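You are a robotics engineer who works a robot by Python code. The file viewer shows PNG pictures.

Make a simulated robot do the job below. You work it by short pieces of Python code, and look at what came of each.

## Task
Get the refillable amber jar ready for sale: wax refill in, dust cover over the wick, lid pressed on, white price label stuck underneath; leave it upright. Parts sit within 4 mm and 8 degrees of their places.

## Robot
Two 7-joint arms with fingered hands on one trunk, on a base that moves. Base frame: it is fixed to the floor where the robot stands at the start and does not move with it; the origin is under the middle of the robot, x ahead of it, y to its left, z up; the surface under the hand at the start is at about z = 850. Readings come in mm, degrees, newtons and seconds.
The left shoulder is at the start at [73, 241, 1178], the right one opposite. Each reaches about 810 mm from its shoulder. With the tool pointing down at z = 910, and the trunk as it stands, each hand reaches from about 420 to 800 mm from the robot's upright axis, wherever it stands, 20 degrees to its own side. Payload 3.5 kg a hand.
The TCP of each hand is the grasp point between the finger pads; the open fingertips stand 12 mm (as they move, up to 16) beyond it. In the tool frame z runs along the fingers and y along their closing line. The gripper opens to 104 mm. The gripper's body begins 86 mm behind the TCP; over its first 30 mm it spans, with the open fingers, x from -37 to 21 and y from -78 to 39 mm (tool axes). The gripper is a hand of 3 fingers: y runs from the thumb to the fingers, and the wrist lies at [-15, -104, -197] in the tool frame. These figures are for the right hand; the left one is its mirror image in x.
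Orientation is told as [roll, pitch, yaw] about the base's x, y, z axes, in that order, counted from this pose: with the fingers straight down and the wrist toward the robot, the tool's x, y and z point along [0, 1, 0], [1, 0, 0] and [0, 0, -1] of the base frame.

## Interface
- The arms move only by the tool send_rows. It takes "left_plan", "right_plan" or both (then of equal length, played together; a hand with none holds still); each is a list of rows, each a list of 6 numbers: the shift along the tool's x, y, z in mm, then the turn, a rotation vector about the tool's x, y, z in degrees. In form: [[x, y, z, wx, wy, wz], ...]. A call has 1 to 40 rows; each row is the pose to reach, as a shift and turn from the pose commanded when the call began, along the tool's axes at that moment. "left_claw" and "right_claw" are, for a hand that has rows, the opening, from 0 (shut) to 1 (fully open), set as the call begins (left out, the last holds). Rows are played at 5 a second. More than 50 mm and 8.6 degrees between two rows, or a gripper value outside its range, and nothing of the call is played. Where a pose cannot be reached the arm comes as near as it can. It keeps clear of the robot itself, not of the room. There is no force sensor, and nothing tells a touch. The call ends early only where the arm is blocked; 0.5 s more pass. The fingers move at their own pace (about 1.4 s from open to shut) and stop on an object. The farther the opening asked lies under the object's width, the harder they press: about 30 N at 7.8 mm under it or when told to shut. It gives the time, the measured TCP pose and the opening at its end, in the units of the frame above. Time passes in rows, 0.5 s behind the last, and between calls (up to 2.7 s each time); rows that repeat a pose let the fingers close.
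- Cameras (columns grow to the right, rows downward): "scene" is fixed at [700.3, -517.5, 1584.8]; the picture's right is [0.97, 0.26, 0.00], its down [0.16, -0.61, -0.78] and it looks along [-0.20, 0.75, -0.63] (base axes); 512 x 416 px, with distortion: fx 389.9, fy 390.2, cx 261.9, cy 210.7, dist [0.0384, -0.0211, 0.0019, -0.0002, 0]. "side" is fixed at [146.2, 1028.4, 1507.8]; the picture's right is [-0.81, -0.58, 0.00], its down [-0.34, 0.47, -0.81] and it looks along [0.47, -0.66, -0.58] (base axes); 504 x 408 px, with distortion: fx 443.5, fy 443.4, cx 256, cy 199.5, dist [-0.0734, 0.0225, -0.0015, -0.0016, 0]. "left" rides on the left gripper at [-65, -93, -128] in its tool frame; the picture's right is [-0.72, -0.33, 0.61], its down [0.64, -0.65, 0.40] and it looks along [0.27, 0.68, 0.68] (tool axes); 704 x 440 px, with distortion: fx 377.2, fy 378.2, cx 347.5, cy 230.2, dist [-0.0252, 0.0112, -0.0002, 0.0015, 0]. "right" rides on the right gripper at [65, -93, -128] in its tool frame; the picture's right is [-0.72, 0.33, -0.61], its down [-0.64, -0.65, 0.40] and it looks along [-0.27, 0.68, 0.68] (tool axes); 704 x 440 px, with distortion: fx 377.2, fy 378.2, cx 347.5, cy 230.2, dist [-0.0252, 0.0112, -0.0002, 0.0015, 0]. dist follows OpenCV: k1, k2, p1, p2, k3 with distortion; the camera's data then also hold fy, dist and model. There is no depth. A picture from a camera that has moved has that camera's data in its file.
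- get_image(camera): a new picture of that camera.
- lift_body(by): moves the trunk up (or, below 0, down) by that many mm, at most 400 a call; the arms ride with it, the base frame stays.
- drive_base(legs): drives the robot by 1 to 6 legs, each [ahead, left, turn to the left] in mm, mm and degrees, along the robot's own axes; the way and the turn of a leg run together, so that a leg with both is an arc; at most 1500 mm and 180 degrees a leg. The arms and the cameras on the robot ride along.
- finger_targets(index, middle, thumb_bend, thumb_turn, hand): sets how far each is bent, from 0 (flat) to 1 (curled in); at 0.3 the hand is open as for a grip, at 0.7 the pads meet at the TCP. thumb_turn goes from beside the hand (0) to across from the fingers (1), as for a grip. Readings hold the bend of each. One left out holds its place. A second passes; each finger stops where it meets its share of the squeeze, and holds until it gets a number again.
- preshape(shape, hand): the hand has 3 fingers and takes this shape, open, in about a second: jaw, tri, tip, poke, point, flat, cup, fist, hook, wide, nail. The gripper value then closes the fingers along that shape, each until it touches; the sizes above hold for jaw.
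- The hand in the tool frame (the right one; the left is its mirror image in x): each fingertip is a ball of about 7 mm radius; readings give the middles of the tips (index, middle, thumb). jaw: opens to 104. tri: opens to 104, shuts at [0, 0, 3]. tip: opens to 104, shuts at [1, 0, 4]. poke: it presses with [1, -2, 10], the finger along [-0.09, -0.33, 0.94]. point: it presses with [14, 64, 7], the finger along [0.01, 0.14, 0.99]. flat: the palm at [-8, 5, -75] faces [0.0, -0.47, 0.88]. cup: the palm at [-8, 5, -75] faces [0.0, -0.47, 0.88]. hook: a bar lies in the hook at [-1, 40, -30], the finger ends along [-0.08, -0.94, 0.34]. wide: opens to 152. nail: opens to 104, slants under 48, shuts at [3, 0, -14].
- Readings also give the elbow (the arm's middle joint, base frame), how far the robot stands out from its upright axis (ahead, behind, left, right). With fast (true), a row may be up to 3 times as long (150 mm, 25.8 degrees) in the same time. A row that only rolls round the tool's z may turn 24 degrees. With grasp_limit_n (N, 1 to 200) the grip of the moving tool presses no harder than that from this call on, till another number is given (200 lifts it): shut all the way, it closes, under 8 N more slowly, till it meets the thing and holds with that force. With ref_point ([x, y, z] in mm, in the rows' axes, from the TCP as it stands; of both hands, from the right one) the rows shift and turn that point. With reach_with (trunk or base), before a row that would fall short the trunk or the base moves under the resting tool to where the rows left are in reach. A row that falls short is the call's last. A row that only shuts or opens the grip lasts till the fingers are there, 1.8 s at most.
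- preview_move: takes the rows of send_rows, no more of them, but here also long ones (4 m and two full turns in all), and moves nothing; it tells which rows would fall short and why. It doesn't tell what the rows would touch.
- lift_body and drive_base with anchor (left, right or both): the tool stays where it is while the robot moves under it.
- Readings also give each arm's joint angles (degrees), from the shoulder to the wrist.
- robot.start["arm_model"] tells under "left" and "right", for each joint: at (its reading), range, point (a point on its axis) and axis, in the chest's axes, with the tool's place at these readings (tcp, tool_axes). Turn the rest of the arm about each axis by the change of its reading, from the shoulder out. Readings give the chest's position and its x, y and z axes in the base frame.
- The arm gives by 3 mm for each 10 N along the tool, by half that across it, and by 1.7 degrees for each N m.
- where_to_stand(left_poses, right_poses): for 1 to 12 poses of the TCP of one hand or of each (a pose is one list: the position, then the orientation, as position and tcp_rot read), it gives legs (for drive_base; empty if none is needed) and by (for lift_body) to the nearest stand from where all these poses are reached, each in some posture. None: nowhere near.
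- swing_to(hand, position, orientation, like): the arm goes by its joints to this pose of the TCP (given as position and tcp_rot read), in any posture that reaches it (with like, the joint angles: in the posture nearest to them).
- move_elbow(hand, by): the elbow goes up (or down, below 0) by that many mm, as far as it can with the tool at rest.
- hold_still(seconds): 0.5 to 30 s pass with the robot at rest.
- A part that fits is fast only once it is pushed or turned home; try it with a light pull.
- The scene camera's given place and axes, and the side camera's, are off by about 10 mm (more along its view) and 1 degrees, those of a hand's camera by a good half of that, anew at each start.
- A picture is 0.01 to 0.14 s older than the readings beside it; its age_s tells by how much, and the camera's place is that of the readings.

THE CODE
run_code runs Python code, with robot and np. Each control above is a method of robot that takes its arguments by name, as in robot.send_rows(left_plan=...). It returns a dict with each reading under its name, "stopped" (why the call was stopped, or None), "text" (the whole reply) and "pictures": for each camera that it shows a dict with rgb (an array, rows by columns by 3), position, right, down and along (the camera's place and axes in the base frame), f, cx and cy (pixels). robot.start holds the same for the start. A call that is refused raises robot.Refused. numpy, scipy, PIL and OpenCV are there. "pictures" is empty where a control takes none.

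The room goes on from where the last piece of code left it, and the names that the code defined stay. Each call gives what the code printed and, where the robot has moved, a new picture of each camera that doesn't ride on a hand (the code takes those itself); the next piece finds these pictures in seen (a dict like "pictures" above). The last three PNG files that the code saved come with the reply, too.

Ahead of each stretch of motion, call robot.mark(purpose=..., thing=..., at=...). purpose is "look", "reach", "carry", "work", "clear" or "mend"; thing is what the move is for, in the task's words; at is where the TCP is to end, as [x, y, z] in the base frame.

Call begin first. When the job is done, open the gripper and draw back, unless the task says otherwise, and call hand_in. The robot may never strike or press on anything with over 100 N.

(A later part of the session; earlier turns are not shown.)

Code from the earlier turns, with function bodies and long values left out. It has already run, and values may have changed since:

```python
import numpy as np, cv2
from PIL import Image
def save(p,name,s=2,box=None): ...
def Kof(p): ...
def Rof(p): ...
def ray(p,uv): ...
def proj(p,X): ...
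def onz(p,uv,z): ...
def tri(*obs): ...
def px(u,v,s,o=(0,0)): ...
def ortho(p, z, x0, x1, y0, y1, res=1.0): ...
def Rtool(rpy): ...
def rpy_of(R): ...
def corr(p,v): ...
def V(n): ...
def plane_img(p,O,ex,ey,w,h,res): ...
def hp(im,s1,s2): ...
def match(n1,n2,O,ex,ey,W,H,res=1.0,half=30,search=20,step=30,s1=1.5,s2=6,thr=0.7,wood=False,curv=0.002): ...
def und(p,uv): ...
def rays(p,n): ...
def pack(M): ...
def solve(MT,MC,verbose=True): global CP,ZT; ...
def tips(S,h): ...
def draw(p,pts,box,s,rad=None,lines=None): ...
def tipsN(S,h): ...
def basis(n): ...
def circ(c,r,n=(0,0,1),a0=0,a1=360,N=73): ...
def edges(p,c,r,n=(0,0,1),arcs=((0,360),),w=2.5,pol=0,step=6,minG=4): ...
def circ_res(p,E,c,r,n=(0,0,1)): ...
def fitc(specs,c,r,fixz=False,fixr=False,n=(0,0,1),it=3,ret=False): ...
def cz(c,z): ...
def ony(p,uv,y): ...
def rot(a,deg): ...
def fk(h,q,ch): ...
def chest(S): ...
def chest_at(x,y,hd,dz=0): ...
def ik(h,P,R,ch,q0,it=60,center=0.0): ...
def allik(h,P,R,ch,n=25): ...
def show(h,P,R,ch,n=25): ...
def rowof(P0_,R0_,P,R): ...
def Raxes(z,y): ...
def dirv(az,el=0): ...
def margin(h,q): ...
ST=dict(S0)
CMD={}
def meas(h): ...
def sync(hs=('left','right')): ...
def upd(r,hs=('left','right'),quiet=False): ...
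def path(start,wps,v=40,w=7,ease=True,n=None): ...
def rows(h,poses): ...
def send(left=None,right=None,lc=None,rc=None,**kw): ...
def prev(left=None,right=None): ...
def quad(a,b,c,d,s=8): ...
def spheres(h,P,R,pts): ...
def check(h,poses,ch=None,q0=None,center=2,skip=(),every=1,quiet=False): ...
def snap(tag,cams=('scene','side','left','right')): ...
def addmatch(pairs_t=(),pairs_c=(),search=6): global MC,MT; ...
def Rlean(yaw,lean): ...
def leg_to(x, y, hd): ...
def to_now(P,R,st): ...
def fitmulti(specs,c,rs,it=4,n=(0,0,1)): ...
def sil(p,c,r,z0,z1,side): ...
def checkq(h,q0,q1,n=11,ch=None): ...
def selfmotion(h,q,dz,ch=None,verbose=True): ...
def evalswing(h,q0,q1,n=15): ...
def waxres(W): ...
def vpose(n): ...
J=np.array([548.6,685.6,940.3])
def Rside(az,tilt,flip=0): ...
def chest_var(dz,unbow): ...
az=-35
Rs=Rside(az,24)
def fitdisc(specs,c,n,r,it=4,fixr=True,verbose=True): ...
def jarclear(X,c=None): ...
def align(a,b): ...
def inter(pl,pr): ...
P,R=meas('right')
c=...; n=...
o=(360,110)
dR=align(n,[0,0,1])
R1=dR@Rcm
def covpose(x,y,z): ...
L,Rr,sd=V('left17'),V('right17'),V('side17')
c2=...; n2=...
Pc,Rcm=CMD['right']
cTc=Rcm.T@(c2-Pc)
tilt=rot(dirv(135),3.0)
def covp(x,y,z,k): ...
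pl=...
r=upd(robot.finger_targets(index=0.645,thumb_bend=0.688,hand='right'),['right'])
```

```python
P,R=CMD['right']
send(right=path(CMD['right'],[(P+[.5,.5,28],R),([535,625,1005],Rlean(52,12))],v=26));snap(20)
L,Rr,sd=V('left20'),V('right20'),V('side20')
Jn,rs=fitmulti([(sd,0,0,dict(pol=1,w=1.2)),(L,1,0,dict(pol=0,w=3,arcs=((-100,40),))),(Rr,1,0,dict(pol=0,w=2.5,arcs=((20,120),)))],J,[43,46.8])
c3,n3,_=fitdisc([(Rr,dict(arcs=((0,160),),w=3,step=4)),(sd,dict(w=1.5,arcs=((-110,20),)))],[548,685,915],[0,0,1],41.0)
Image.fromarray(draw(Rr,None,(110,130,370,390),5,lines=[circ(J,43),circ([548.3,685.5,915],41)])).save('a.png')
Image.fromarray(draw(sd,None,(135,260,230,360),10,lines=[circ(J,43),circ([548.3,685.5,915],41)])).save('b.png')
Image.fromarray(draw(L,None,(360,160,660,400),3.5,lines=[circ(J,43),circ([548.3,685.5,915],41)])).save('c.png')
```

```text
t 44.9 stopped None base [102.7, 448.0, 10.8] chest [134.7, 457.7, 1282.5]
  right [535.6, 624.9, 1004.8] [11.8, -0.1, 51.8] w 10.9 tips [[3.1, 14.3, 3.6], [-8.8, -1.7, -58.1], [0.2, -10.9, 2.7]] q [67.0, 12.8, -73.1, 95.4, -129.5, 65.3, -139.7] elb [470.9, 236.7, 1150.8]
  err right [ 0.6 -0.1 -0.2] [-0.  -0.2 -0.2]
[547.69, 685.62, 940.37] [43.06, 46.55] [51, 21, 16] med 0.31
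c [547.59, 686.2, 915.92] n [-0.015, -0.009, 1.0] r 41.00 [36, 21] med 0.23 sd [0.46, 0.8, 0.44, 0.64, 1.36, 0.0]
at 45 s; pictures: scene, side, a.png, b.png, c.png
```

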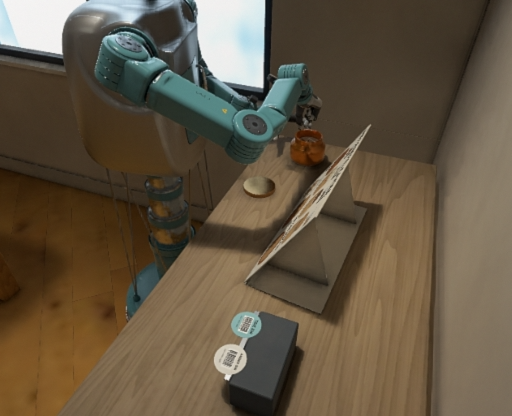

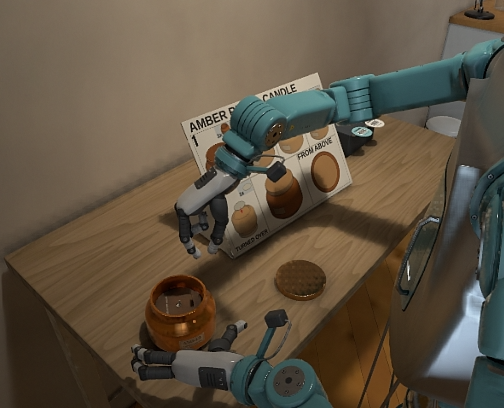

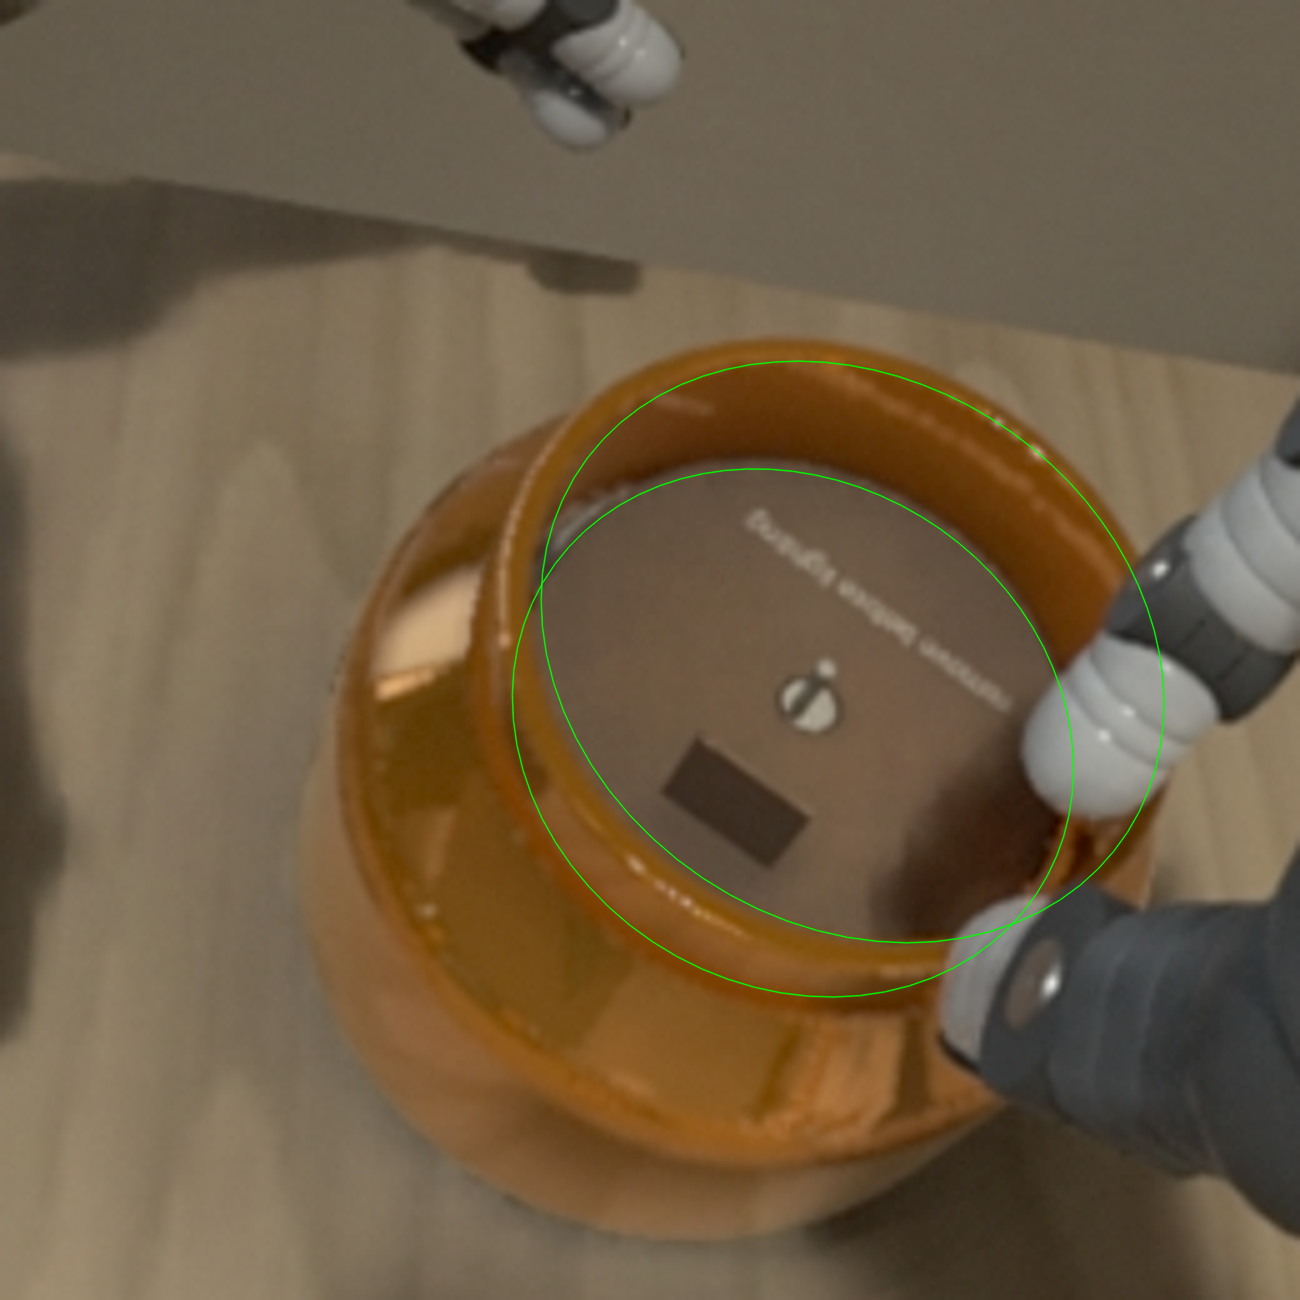

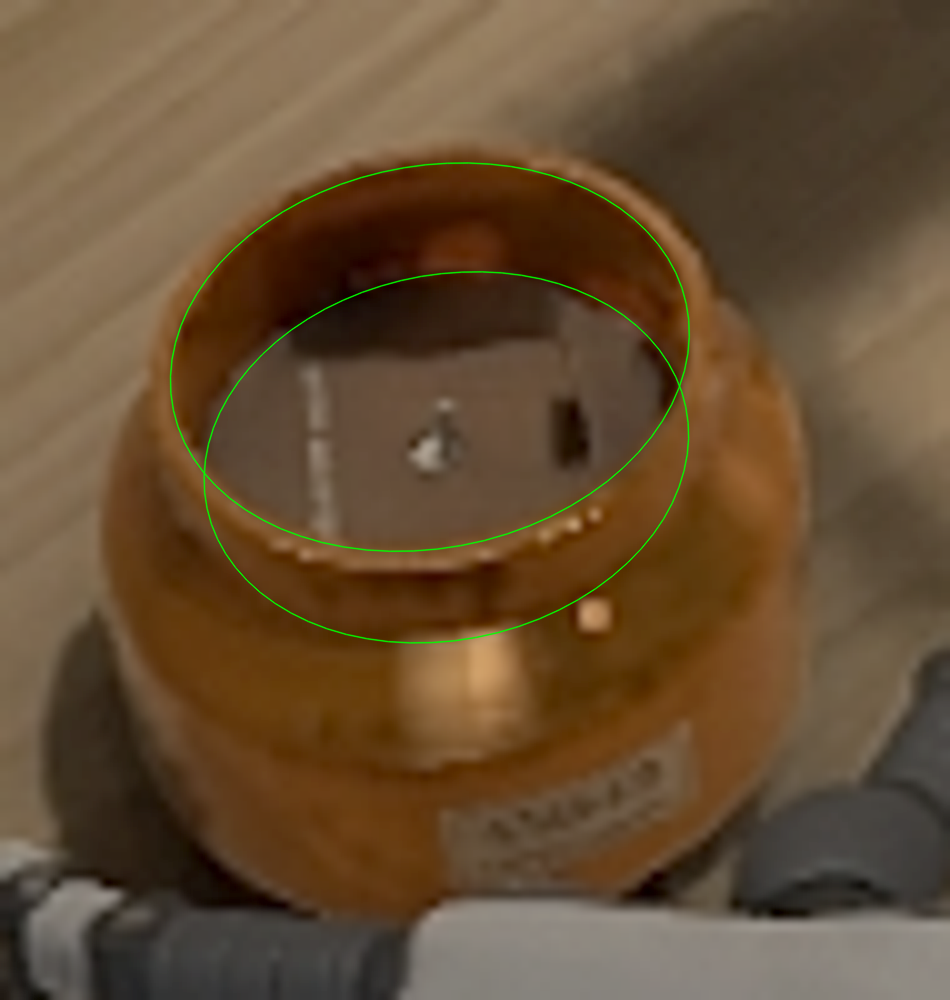

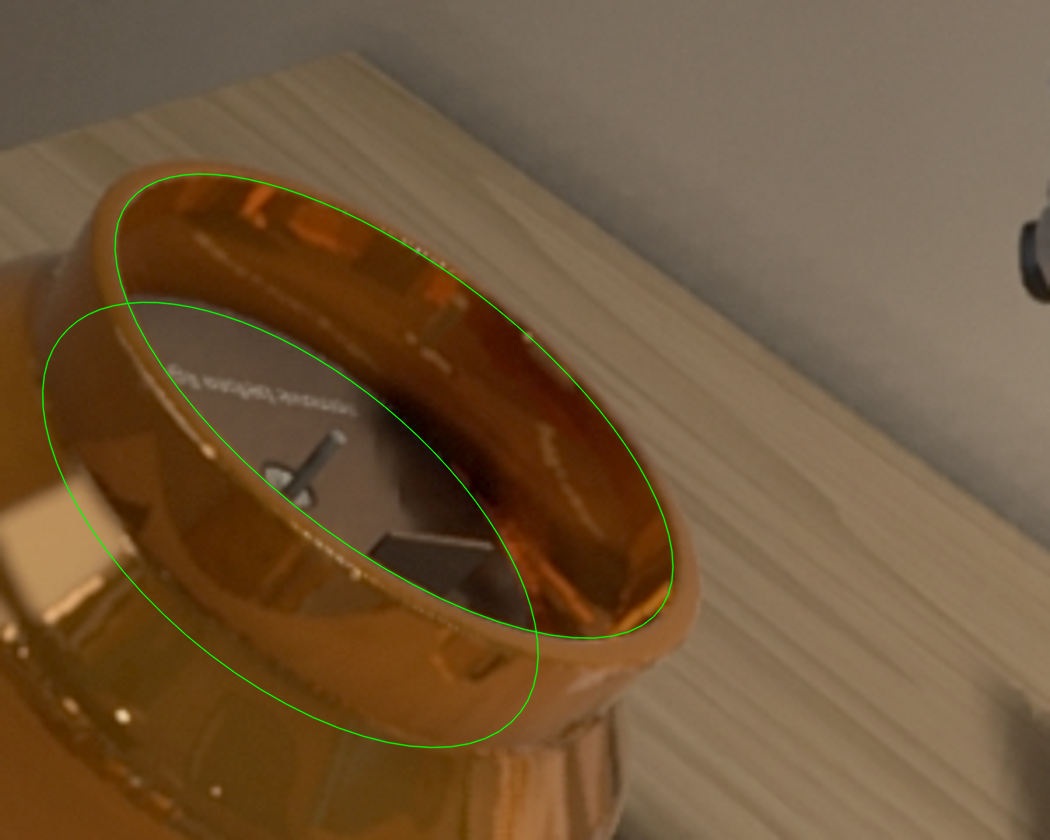

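```python
J=np.array([547.9,685.5,940.4])
lid,rl=fitc([(V('right7'),dict(arcs=((-20,170),))),(V('right15'),dict(arcs=((-20,170),))),(V('side20'),dict(arcs=((-140,20),))),(V('left0'),dict(arcs=((-100,70),)))],[438.3,461.5,864],49.8)
fitc([(V('right7'),dict(arcs=((200,320),))),(V('right15'),dict(arcs=((200,320),))),(V('side20'),dict(arcs=((50,180),)))],cz(lid,850.5),49.8,fixz=True,fixr=True)
Image.fromarray(draw(V('right7'),None,(0,260,190,420),7,lines=[circ(lid,rl),circ(cz(lid,850),rl)])).save('a.png')
G=cz(J,886)+5*dirv(az)
pL=path(CMD['left'],[(G,Rs)],v=12)
for yaw in(65,80):
    Rl=Rtool([0,0,yaw]);pr=path(CMD['right'],[(cz(lid,945)+[20,35,0],Rtool([3,0,yaw-4])),(cz(lid,895),Rl)],v=35)
    check('right',pr+[(cz(lid,862),Rl)],every=3,skip=[('fing','table')]);prev(right=pr+[(cz(lid,862),Rl)])
```

```text
c [439.  461.8 864.2] r 49.25 n [30, 31, 26, 26] med 0.12
c [438.5 461.4 850.5] r 49.80 n [19, 9, 21] med 0.22
0 [ 526.  609. 1003.] e0 [  68   16  -75  100 -129   65 -138] m34 elb [ 475.  219. 1155.] (65, 'fing', 'jar')
3 [478. 529. 969.] e0 [  66   31  -84  120 -136   63 -134] m24 elb [ 463.  143. 1156.] (75, 'fing', 'jar')
6 [442. 467. 905.] e0 [  60   41  -93  127 -150   56 -137] m14 elb [ 430.   89. 1140.] (112, 'palm', 'table')
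8 [439. 462. 862.] e0 [  55   41  -95  122 -156   51 -138] m8 elb [ 418.   88. 1122.] (69, 'palm', 'table')
every row is in reach
right fingertips at the last pose, as now bent (base frame): [[442.0, 476.0, 858.0], [446.0, 455.0, 920.0], [435.0, 451.0, 859.0]]
0 [ 526.  609. 1003.] e0 [  68   16  -75  100 -127   64 -141] m31 elb [ 475.  218. 1157.] (65, 'fing', 'jar')
3 [478. 529. 969.] e0 [  68   32  -84  116 -124   56 -153] m19 elb [ 465.  139. 1165.] (73, 'fing', 'jar')
6 [442. 467. 905.] e0 [  63   42  -93  123 -135   47 -160] m12 elb [ 436.   86. 1153.] (111, 'palm', 'table')
8 [439. 462. 862.] e0 [  59   41  -97  118 -140   42 -160] m12 elb [ 428.   88. 1138.] (68, 'palm', 'table')
every row is in reach
right fingertips at the last pose, as now bent (base frame): [[438.0, 476.0, 858.0], [448.0, 457.0, 920.0], [437.0, 450.0, 859.0]]
at 45 s; pictures: scene, side, a.png
```

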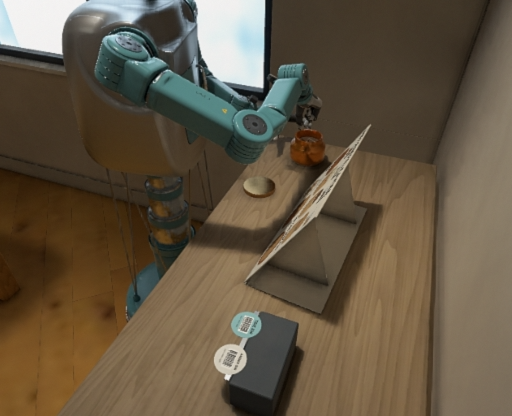

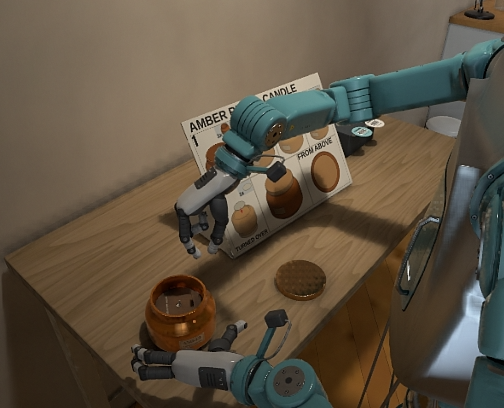

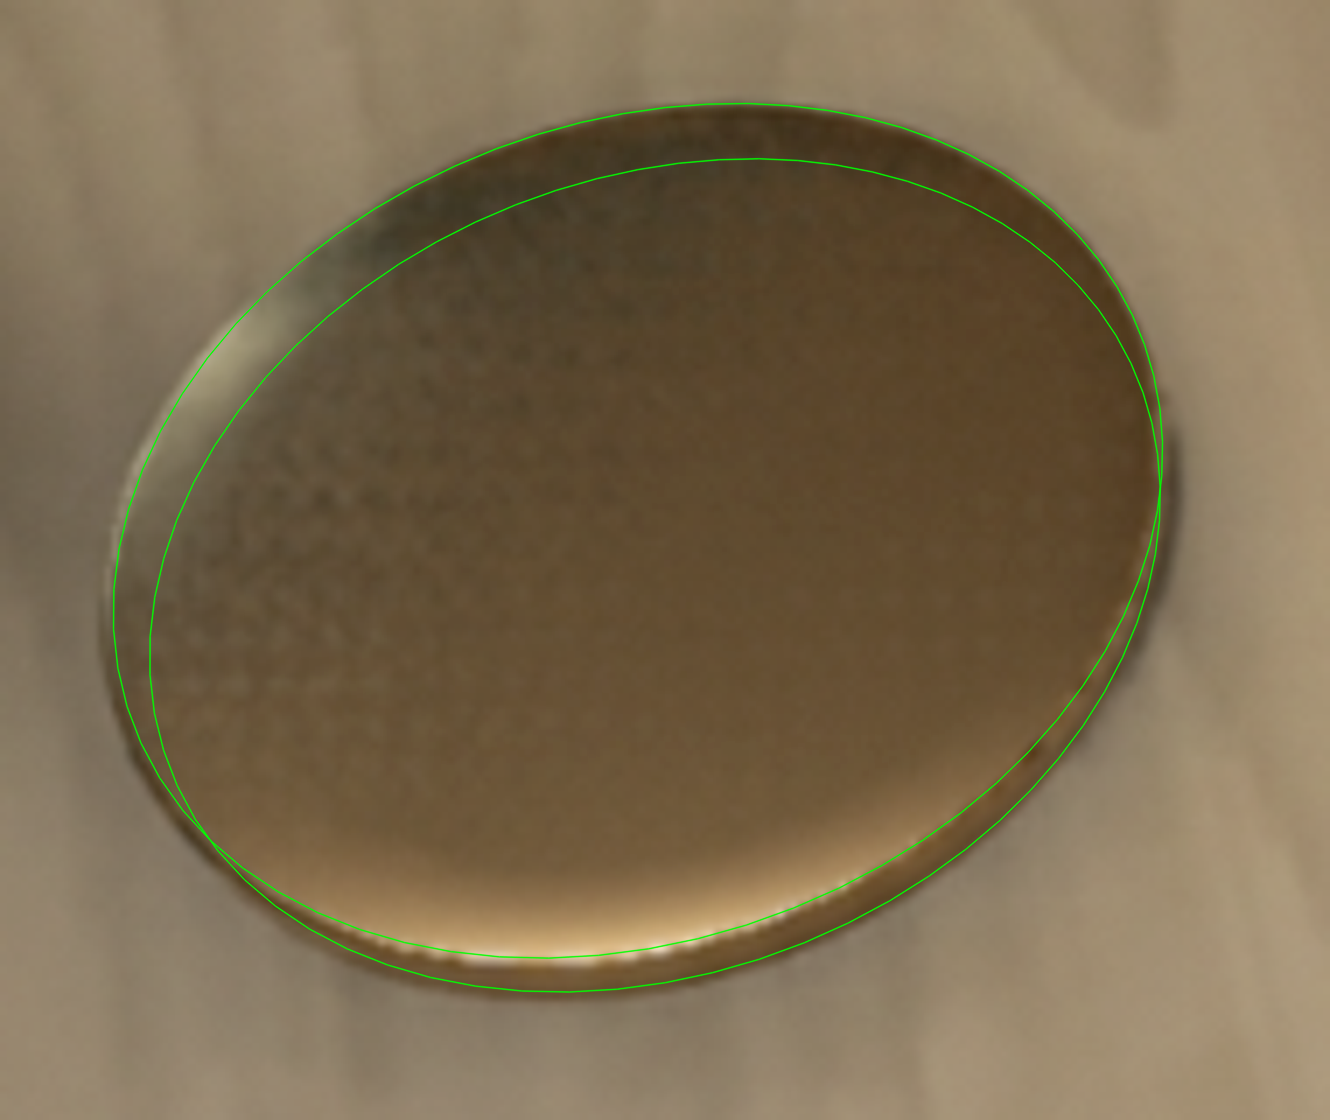

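```python
lid=np.array([438.6,461.5,864]);Rl=Rtool([0,0,72])
robot.mark(purpose='reach',thing='lid',at=[438.6,461.5,862])
upd(robot.preshape(shape='wide',hand='right'),['right'])
pr=path(CMD['right'],[(cz(lid,950)+[20,35,0],Rtool([3,0,68])),(cz(lid,888)+Rl@[1.3,0,0],Rl)],v=33)
pL=path(CMD['left'],[(G,Rs)],n=len(pr));inter(pL,pr)
send(pL,pr,lc=0.92,rc=0.78);snap(21)
L,Rr=V('left21'),V('right21')
fitc([(Rr,dict(arcs=((30,180),),w=5))],lid,49.3,fixz=True,fixr=True)
Image.fromarray(draw(L,tips(ST,'left'),(150,0,650,440),2.4,7,lines=[circ(J,43),circ(cz(J,886),60)])).save('a.png')
Image.fromarray(draw(Rr,tips(ST,'right'),(100,130,500,440),3,7,lines=[circ(lid,49.5)])).save('b.png')
Image.fromarray(draw(V('side21'),tips(ST,'left'),(110,250,290,400),6,7)).save('c.png')
```

```text
t 45.8 stopped None base [102.7, 448.0, 10.8] chest [134.7, 457.8, 1282.5]
  right [535.4, 625.4, 1004.7] [11.8, -0.1, 51.8] w 147.7 tips [[5.8, 80.0, -12.6], [-10.5, 80.3, -12.3], [-1.0, -79.5, -10.8]] q [67.0, 12.7, -73.1, 95.3, -129.4, 65.3, -139.7] elb [470.9, 236.7, 1150.8]
[(122, 'fing', 'fing'), (117, 'fing', 'fing'), (115, 'fing', 'fing'), (111, 'cam', 'fing'), (108, 'cam', 'fing'), (112, 'cam', 'fing'), (120, 'cam', 'fing'), (129, 'cam', 'fing'), (132, 'cam', 'fing')]
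t 48.1 stopped None base [102.7, 448.0, 10.8] chest [132.9, 457.7, 1282.3]
  left [549.6, 681.8, 887.5] [-66.1, 0.5, 54.8] w 140.2 tips [[-5.9, 77.1, -9.2], [10.9, 76.8, -8.3], [-0.6, -79.1, -9.7]] q [1.2, 29.2, -36.9, 105.1, -43.0, -34.8, 146.6] elb [95.0, 826.5, 1007.7]
  right [435.7, 461.0, 886.8] [0.0, 0.1, 71.8] w 119.1 tips [[5.7, 66.7, -1.4], [-10.4, 66.9, -0.1], [0.1, -65.6, -3.0]] q [51.5, 42.1, -86.1, 123.8, -145.6, 52.7, -153.6] elb [408.7, 77.8, 1119.2]
  err left [-2.4 -0.8  1.5] [-0.5  0.2 -0.2]
  err right [-1.7 -0.9 -1.2] [-0.1  0.  -0.2]
c [438.6 461.2 864. ] r 49.30 n [25] med 0.30
at 48 s; pictures: scene, side, a.png, b.png, c.png
```

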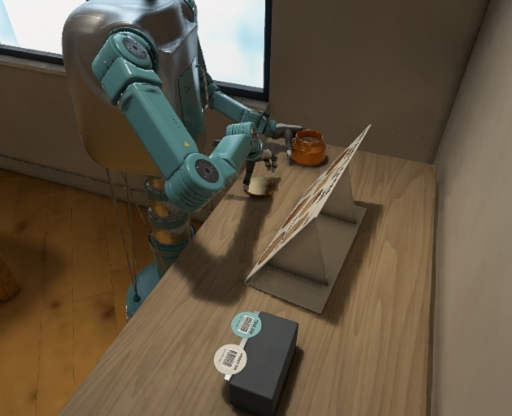

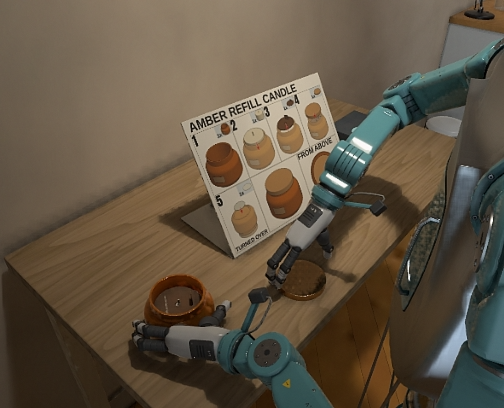

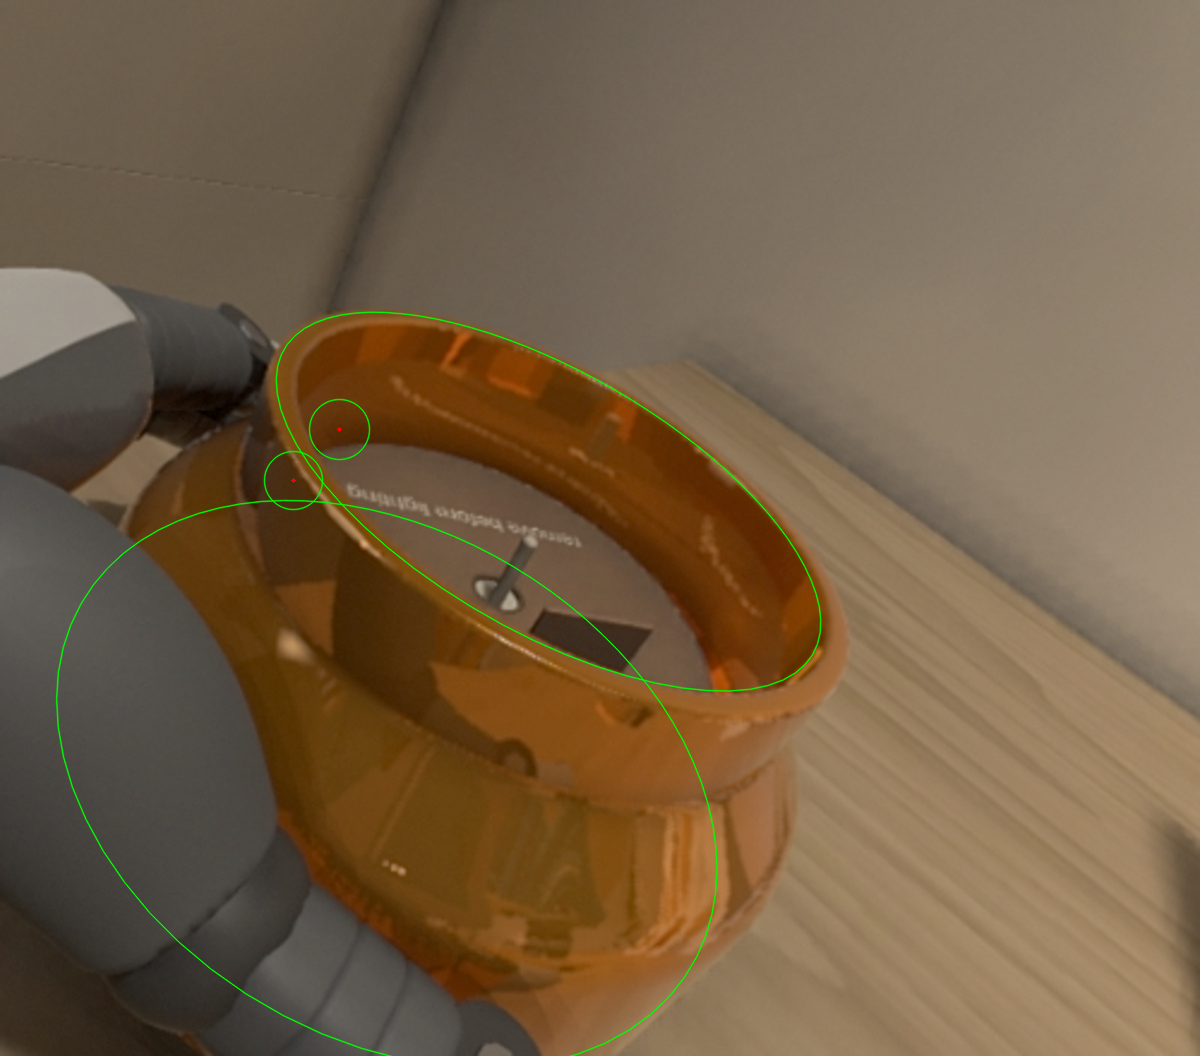

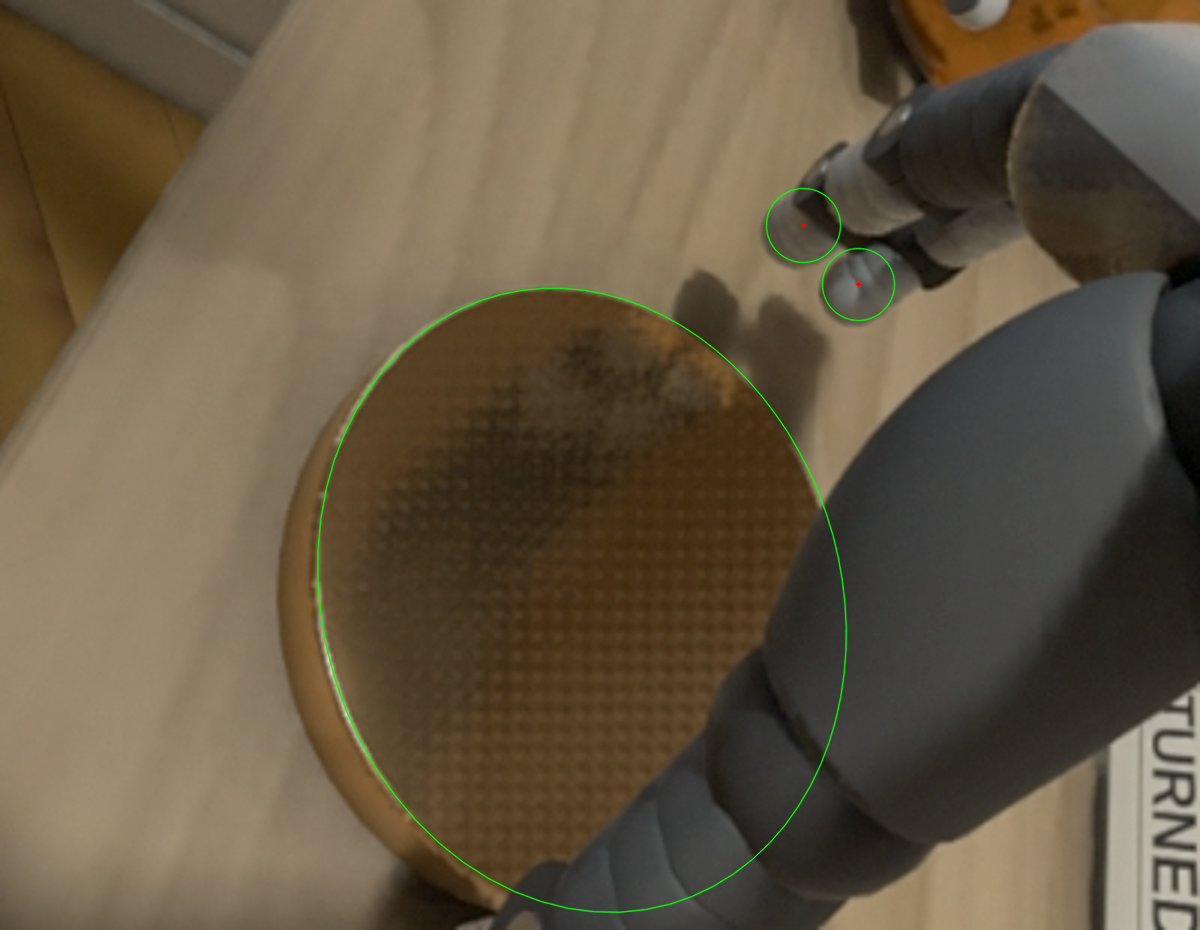

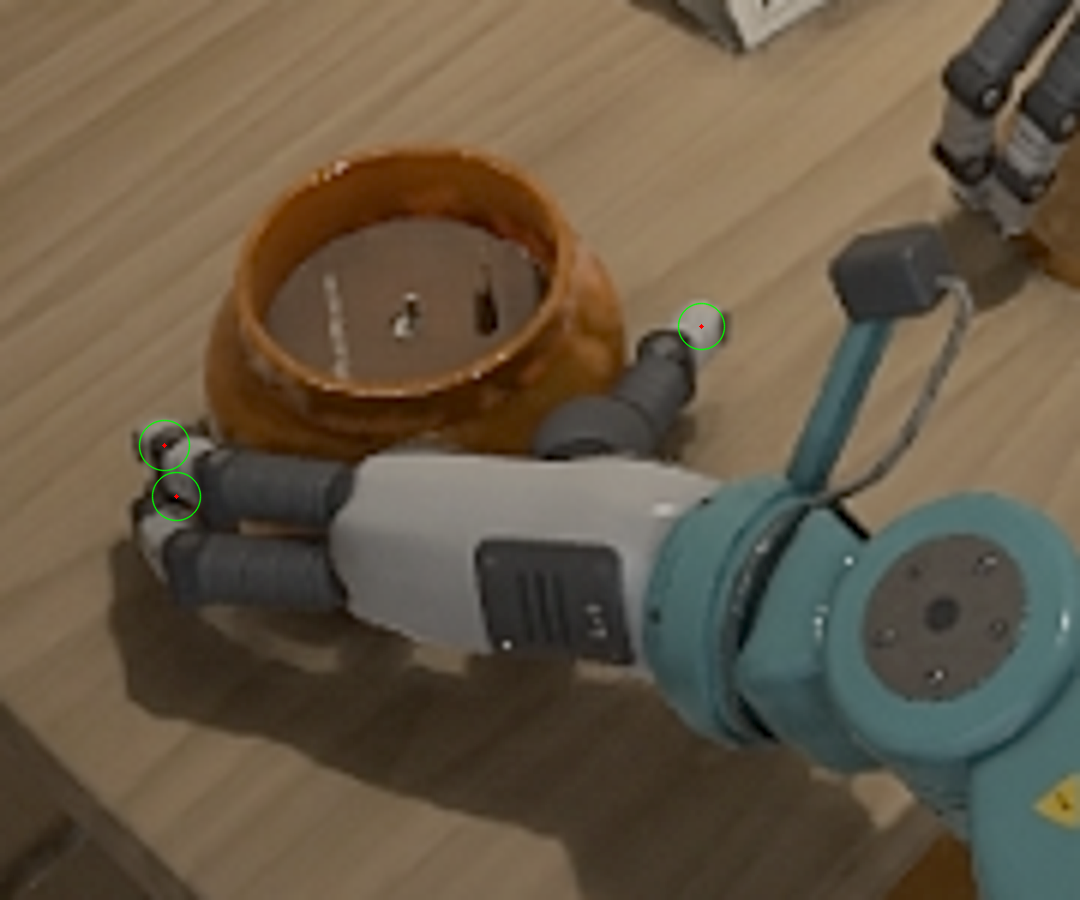

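```python
for t in('20','21'):
    fitmulti([(V('side'+t),0,0,dict(pol=1,w=1.8)),(V('scene'+t),0,0,dict(pol=1,w=1.2))],J,[43])
Jn,_=fitmulti([(V('side21'),0,0,dict(pol=1,w=1.8)),(V('scene21'),0,0,dict(pol=1,w=1.2)),(L,1,0,dict(pol=0,w=6,arcs=((-100,30),)))],J+[2,-1,0],[43,46.7])
P,R=meas('left');print(R.T@(cz(Jn,886)-P))
Image.fromarray(np.hstack([draw(V('side20'),None,(135,260,230,360),8,lines=[circ(J,43)]),draw(V('side21'),None,(135,260,230,360),8,lines=[circ(J,43)])])).save('a.png')
save(V('left21'),'b.png',2)
```

```text
[548.91, 684.92, 940.24] [43.13] [58, 45] med 0.29
[550.38, 685.28, 941.45] [42.85] [58, 52] med 0.32
[553.02, 683.04, 937.6] [43.43, 45.46] [59, 30, 20] med 0.23
[0.5 3.  2.5]
at 48 s; pictures: a.png, b.png
```

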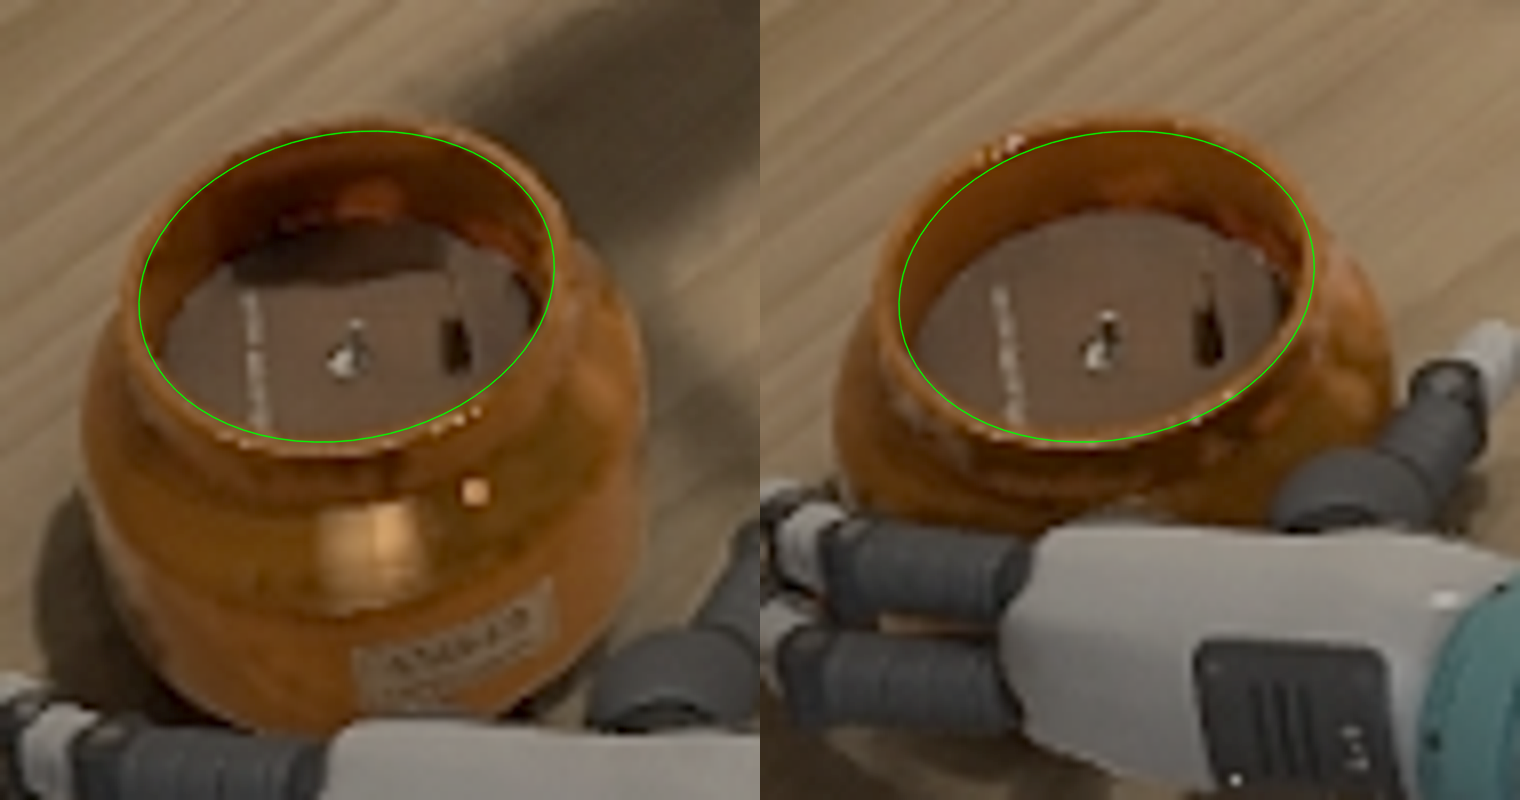

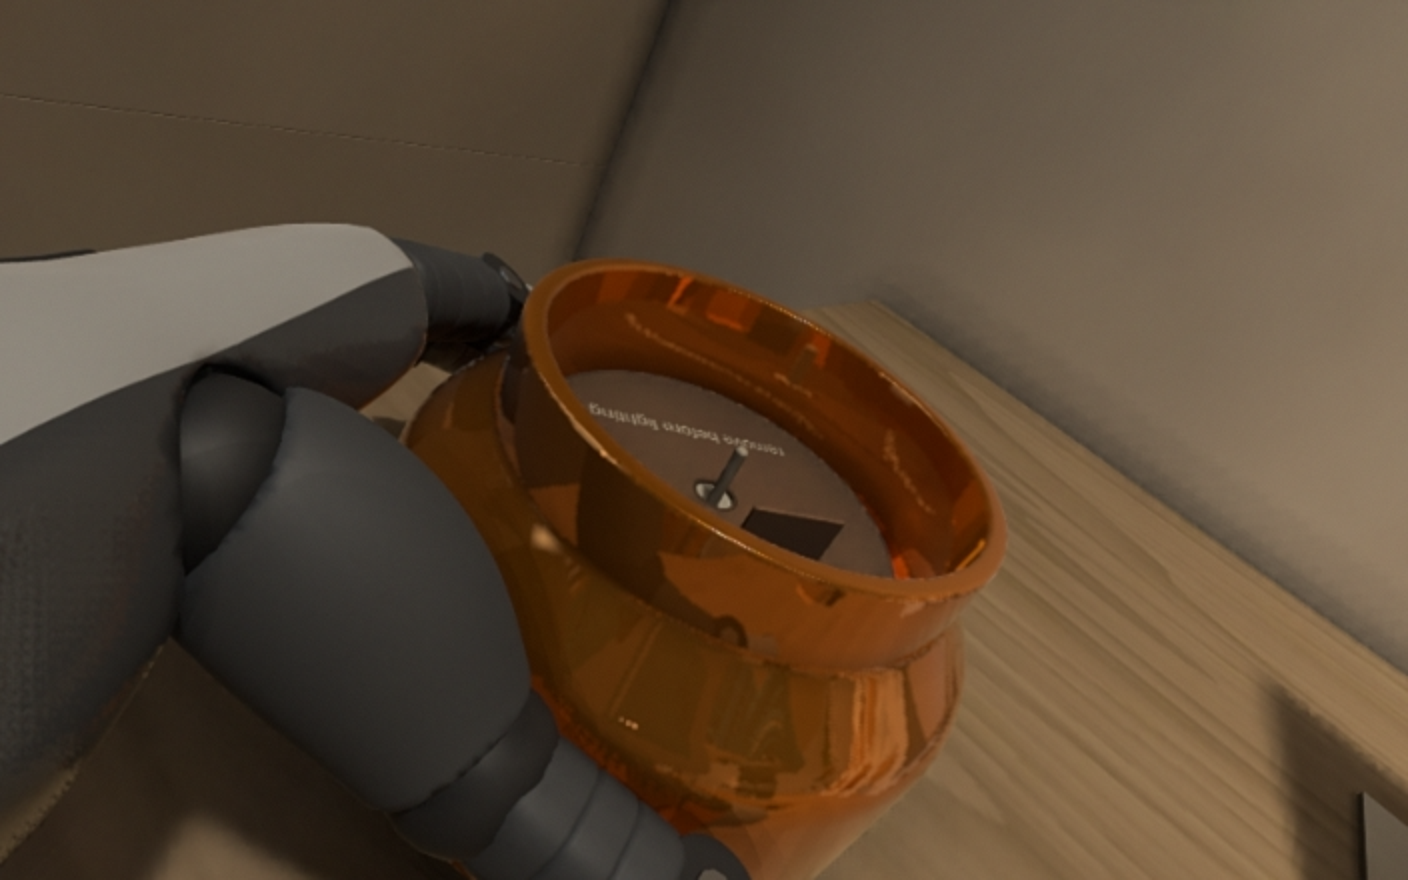

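```python
G2=CMD['left'][0]-7.5*Rs[:,1]+[0,0,4]+1.5*dirv(az)
Pl=cz(lid,862.2)+Rl@[1.3,-.5,0]+[1.2,.6,0]
pr=path(CMD['right'],[(Pl,Rl)],v=13);pL=path(CMD['left'],[(G2,Rs)],n=len(pr))
send(pL,pr);snap(22,['left','right','side'])
send([CMD['left']],[CMD['right']],lc=0.68,rc=0.58,grasp_limit_n=200);snap(23)
print(ST['left_bend'],ST['right_bend'])
L,Rr=V('left23'),V('right23')
for t in('22','23'): fitc([(V('side'+t),dict(pol=1,w=2.5))],[551,685,940.4],43,fixz=True,fixr=True)
Image.fromarray(draw(V('side23'),tips(ST,'left'),(110,250,340,400),6,7)).save('c.png')
save(L,'a.png',1.6);save(Rr,'b.png',1.6)
```

```text
t 49.2 stopped None base [102.7, 448.0, 10.8] chest [134.6, 457.2, 1282.5]
  left [547.4, 676.7, 891.0] [-66.1, 0.2, 54.9] w 139.9 tips [[-5.9, 77.1, -9.2], [10.9, 76.8, -8.3], [-0.2, -76.8, -9.1]] q [0.7, 28.7, -37.2, 106.4, -43.1, -36.0, 145.8] elb [87.9, 825.1, 1009.0]
  right [437.6, 462.0, 863.4] [0.1, 0.1, 71.8] w 119.2 tips [[5.7, 66.7, -1.4], [-10.4, 66.9, -0.1], [-0.7, -66.5, -3.1]] q [49.4, 41.2, -87.1, 119.9, -147.7, 49.5, -154.5] elb [402.8, 86.1, 1108.1]
  err left [-1.5  1.1  1. ] [-0.2  0.  -0.1]
  err right [-0.8 -0.   1.2] [-0.1  0.1 -0.2]
t 50.5 stopped None base [102.7, 448.0, 10.8] chest [134.6, 457.4, 1282.5]
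  left [546.8, 677.7, 893.3] [-66.3, -0.2, 55.1] w 126.3 tips [[-5.3, 69.5, -4.9], [10.2, 68.2, -1.9], [-0.9, -61.4, -0.8]] q [0.5, 28.3, -37.0, 106.3, -44.2, -36.0, 146.1] elb [89.1, 821.5, 1006.0]
  right [438.3, 463.4, 862.7] [0.1, 0.2, 71.8] w 91.8 tips [[6.2, 51.6, 4.2], [-10.9, 52.3, 3.9], [0.0, -57.6, 2.6]] q [49.6, 41.2, -87.1, 120.0, -147.5, 49.8, -154.5] elb [404.3, 83.1, 1108.3]
  err left [-2.1  2.1  3.3] [-0.  -0.4  0.1]
  err right [-0.1  1.4  0.5] [-0.2  0.2 -0.2]
[0.26, 0.25, 0.03, 1.0] [0.35, 0.35, 0.36, 0.98]
c [552.1 684.6 940.4] r 43.00 n [59] med 0.17
c [552.  679.1 940.4] r 43.00 n [60] med 0.13
at 51 s; pictures: scene, side, c.png, a.png, b.png
```

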